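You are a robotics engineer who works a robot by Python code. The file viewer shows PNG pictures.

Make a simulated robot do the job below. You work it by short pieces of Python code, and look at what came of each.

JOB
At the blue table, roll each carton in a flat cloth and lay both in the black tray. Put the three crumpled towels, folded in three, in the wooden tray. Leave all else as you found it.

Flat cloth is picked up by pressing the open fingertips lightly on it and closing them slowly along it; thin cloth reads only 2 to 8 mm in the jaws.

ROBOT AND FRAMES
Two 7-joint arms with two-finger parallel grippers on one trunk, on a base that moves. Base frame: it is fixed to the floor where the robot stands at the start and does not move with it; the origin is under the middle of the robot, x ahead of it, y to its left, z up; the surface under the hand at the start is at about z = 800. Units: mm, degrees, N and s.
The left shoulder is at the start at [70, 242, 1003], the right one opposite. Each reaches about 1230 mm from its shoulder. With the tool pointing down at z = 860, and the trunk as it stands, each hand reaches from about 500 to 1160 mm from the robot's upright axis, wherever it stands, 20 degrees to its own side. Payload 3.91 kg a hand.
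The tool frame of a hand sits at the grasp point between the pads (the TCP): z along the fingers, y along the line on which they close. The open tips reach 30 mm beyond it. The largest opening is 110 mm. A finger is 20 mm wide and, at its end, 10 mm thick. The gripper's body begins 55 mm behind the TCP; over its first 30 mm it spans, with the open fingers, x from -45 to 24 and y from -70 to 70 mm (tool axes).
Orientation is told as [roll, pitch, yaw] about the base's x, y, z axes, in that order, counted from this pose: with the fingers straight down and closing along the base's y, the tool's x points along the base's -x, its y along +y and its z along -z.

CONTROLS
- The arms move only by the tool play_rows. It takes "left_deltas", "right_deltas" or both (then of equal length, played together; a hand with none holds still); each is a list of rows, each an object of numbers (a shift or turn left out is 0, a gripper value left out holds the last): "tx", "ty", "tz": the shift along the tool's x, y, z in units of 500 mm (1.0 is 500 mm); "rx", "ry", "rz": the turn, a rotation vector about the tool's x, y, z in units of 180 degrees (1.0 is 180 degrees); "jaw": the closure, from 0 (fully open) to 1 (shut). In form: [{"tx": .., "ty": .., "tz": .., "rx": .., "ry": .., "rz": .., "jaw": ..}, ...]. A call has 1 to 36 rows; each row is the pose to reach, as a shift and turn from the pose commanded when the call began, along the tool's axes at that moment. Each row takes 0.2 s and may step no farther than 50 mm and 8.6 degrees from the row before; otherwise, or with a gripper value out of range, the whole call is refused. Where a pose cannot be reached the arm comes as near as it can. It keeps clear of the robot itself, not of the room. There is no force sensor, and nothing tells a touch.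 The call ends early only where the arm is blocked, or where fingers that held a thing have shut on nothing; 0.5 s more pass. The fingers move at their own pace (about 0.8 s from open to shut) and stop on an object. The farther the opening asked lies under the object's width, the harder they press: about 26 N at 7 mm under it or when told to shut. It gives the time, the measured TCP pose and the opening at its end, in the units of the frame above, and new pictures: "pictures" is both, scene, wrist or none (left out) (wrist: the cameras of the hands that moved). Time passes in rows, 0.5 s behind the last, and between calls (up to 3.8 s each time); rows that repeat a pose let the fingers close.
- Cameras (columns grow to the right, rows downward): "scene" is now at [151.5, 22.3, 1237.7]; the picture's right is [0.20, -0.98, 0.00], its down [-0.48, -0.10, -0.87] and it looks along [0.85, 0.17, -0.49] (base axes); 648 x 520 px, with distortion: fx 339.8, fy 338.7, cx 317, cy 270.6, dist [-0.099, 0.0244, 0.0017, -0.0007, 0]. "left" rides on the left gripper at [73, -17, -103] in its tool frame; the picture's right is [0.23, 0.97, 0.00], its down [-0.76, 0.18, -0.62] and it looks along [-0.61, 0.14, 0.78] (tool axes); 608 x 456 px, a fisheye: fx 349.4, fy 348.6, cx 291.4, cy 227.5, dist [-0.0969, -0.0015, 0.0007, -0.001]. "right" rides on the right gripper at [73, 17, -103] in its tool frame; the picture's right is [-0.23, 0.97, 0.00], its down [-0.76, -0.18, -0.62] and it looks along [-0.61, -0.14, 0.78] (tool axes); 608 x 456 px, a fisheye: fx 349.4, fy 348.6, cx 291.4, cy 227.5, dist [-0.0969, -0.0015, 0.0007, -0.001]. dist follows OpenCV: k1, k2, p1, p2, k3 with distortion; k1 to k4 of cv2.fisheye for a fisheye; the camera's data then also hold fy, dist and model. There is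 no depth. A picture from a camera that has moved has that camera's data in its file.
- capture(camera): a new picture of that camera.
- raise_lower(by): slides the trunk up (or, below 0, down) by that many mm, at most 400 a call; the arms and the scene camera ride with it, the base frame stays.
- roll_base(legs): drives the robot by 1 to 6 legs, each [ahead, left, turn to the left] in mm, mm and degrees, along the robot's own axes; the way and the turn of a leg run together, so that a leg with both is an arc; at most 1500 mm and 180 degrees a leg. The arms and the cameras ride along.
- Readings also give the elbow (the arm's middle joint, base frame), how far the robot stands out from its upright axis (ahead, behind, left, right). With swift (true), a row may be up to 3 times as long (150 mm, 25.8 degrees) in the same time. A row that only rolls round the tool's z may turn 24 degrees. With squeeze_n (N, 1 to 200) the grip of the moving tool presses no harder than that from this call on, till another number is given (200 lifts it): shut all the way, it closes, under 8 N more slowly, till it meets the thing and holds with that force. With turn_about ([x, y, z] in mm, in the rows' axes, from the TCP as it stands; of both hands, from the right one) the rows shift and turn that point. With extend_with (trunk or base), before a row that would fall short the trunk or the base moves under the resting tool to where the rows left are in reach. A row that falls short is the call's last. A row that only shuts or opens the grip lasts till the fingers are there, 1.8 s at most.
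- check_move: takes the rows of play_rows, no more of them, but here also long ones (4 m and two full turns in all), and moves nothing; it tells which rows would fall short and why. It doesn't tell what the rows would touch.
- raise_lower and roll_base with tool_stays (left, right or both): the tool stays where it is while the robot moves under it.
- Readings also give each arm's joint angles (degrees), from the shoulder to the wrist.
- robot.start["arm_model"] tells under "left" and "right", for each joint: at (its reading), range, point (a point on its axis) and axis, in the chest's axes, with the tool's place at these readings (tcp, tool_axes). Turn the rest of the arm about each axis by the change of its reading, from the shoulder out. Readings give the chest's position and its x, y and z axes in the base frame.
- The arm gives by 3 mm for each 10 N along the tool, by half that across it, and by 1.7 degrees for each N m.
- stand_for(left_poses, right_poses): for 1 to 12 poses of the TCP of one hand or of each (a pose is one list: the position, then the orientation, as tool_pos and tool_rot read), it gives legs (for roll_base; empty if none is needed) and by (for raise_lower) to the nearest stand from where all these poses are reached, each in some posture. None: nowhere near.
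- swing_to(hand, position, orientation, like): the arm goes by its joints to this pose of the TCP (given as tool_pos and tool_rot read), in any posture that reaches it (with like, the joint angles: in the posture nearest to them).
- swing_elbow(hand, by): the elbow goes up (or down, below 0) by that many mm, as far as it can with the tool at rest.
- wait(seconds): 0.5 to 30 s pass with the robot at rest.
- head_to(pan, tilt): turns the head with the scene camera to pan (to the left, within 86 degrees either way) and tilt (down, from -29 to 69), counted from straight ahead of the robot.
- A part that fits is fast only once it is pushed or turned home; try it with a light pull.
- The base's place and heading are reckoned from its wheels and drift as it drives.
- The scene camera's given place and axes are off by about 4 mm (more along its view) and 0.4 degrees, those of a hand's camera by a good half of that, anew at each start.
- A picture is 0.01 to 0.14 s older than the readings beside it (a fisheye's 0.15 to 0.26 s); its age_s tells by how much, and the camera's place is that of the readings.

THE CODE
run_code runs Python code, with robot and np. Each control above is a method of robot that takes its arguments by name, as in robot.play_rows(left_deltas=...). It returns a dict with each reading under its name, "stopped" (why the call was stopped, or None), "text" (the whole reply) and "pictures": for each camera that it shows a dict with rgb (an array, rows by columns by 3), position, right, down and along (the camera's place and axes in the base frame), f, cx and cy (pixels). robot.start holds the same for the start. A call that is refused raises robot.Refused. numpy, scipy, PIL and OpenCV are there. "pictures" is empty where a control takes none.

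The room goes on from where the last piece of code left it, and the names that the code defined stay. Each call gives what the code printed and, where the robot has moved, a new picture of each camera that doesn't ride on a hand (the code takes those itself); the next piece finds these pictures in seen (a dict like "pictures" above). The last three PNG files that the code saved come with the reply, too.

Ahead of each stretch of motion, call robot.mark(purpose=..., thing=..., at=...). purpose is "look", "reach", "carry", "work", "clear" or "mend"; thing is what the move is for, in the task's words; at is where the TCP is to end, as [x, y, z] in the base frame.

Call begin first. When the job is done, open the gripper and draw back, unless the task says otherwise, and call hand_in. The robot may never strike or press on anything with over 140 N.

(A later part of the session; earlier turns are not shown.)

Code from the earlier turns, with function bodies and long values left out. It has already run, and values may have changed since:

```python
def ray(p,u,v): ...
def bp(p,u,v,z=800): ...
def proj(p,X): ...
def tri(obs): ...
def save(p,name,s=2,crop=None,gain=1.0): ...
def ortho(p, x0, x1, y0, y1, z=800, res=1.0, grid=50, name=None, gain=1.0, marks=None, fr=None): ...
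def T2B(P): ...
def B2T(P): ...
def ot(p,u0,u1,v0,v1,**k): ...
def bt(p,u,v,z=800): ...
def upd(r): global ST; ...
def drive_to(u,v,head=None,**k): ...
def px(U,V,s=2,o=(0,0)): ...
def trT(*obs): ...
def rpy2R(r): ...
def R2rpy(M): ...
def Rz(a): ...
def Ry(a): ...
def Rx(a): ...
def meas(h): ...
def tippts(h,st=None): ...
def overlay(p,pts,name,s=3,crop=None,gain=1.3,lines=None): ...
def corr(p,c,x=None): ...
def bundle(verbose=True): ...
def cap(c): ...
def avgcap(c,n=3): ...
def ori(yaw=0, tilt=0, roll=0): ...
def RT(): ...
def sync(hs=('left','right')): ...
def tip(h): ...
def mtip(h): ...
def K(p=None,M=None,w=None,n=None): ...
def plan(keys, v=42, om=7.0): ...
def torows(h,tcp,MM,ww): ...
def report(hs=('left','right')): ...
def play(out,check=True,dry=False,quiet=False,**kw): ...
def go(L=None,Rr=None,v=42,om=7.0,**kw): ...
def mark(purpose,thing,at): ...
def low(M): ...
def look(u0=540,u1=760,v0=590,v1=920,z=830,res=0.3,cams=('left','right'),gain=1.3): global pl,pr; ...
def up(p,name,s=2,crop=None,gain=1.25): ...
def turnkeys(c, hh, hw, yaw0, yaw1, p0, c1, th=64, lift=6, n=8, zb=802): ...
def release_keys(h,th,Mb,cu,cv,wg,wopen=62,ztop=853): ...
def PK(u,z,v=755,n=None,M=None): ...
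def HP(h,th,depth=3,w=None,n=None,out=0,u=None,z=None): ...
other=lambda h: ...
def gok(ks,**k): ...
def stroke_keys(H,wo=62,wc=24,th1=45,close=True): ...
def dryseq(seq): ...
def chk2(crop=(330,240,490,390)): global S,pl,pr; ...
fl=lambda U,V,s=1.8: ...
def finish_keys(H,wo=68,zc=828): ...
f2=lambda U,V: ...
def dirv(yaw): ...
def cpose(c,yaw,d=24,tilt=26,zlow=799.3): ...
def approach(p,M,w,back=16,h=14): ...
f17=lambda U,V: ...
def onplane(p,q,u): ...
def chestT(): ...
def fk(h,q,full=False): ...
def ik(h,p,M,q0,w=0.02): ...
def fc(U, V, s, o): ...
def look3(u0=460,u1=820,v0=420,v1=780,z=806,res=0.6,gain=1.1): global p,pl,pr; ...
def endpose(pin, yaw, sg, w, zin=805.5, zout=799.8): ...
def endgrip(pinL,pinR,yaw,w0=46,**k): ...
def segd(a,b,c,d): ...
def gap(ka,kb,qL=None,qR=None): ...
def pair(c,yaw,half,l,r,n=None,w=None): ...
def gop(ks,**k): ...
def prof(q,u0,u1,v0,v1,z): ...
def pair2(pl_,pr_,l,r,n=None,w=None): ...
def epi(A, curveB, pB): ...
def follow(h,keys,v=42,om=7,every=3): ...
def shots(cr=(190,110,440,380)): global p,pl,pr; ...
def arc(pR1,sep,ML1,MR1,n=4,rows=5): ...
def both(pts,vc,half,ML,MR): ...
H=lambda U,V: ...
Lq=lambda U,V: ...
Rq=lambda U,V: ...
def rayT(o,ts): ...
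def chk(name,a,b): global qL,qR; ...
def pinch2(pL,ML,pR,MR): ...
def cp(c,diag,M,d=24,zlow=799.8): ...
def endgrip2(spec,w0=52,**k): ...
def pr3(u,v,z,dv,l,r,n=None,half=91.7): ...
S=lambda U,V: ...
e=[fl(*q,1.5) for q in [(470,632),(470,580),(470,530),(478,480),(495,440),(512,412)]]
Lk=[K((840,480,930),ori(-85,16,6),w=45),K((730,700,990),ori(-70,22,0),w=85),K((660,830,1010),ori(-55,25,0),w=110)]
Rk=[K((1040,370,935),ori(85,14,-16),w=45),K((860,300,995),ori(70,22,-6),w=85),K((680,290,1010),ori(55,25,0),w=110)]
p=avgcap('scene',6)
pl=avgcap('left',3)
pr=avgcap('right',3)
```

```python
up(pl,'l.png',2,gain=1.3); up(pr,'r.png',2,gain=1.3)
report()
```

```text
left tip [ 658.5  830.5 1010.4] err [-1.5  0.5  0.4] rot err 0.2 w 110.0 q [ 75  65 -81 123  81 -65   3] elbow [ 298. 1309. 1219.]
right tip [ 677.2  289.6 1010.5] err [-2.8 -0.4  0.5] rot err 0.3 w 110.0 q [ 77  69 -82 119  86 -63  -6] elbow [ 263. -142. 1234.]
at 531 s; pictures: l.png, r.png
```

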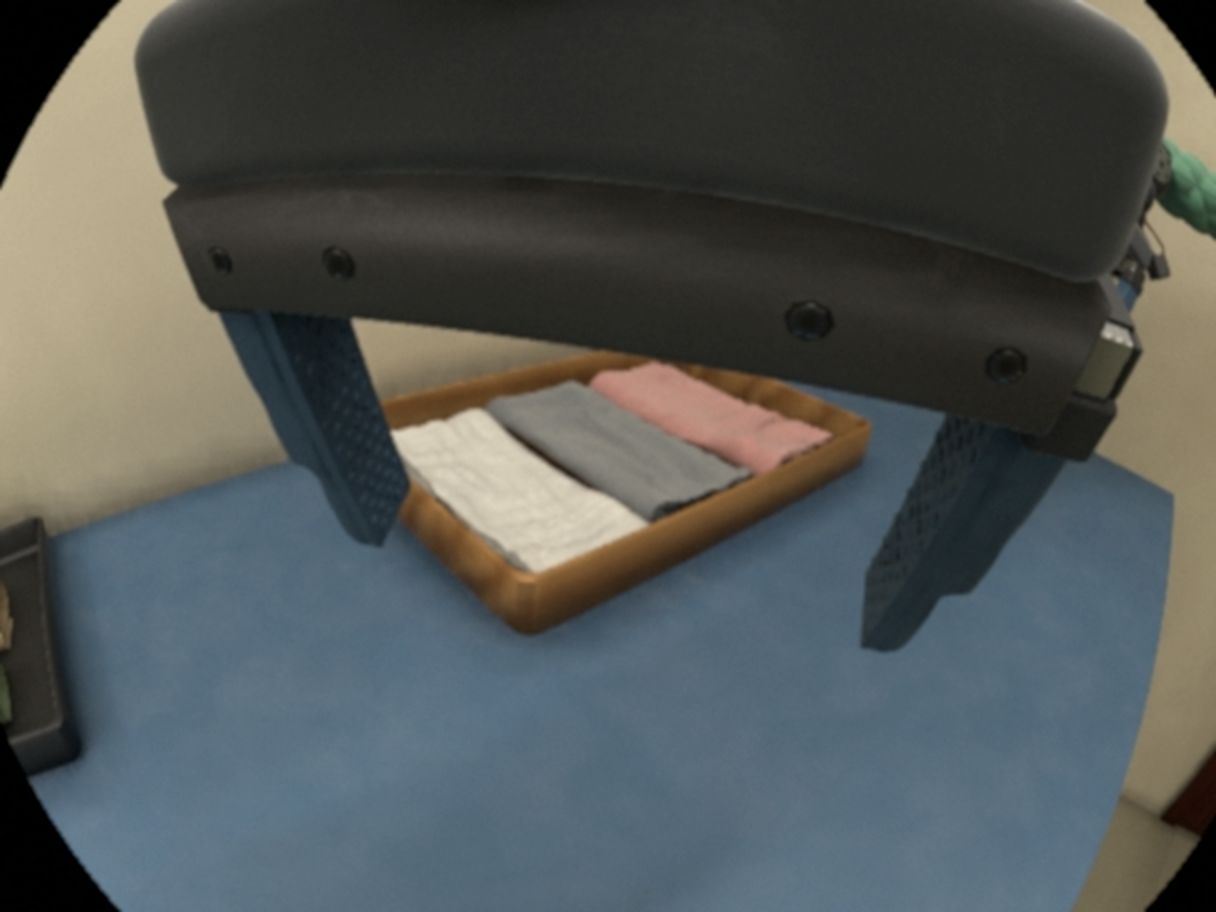

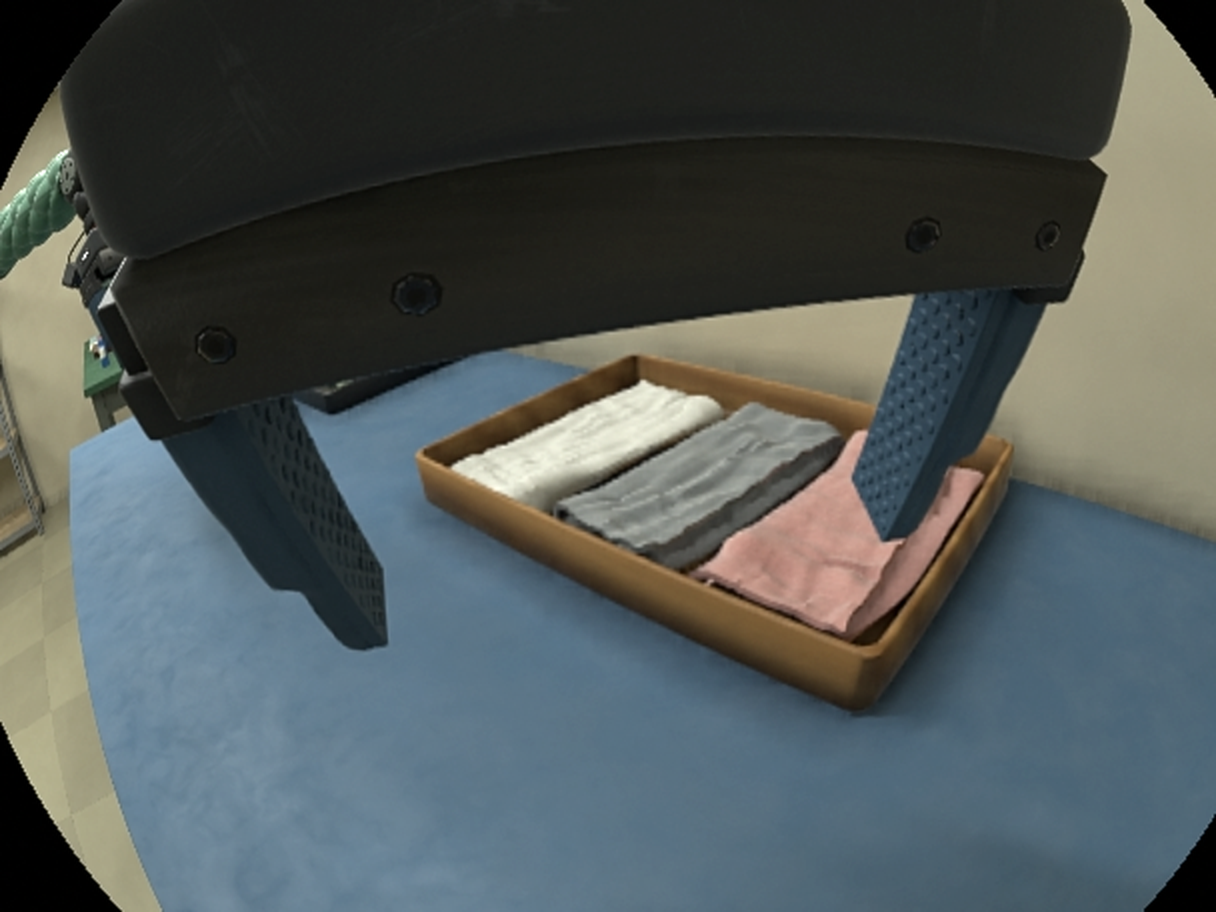

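Request:
hand_in()

```text
Handed in.
```

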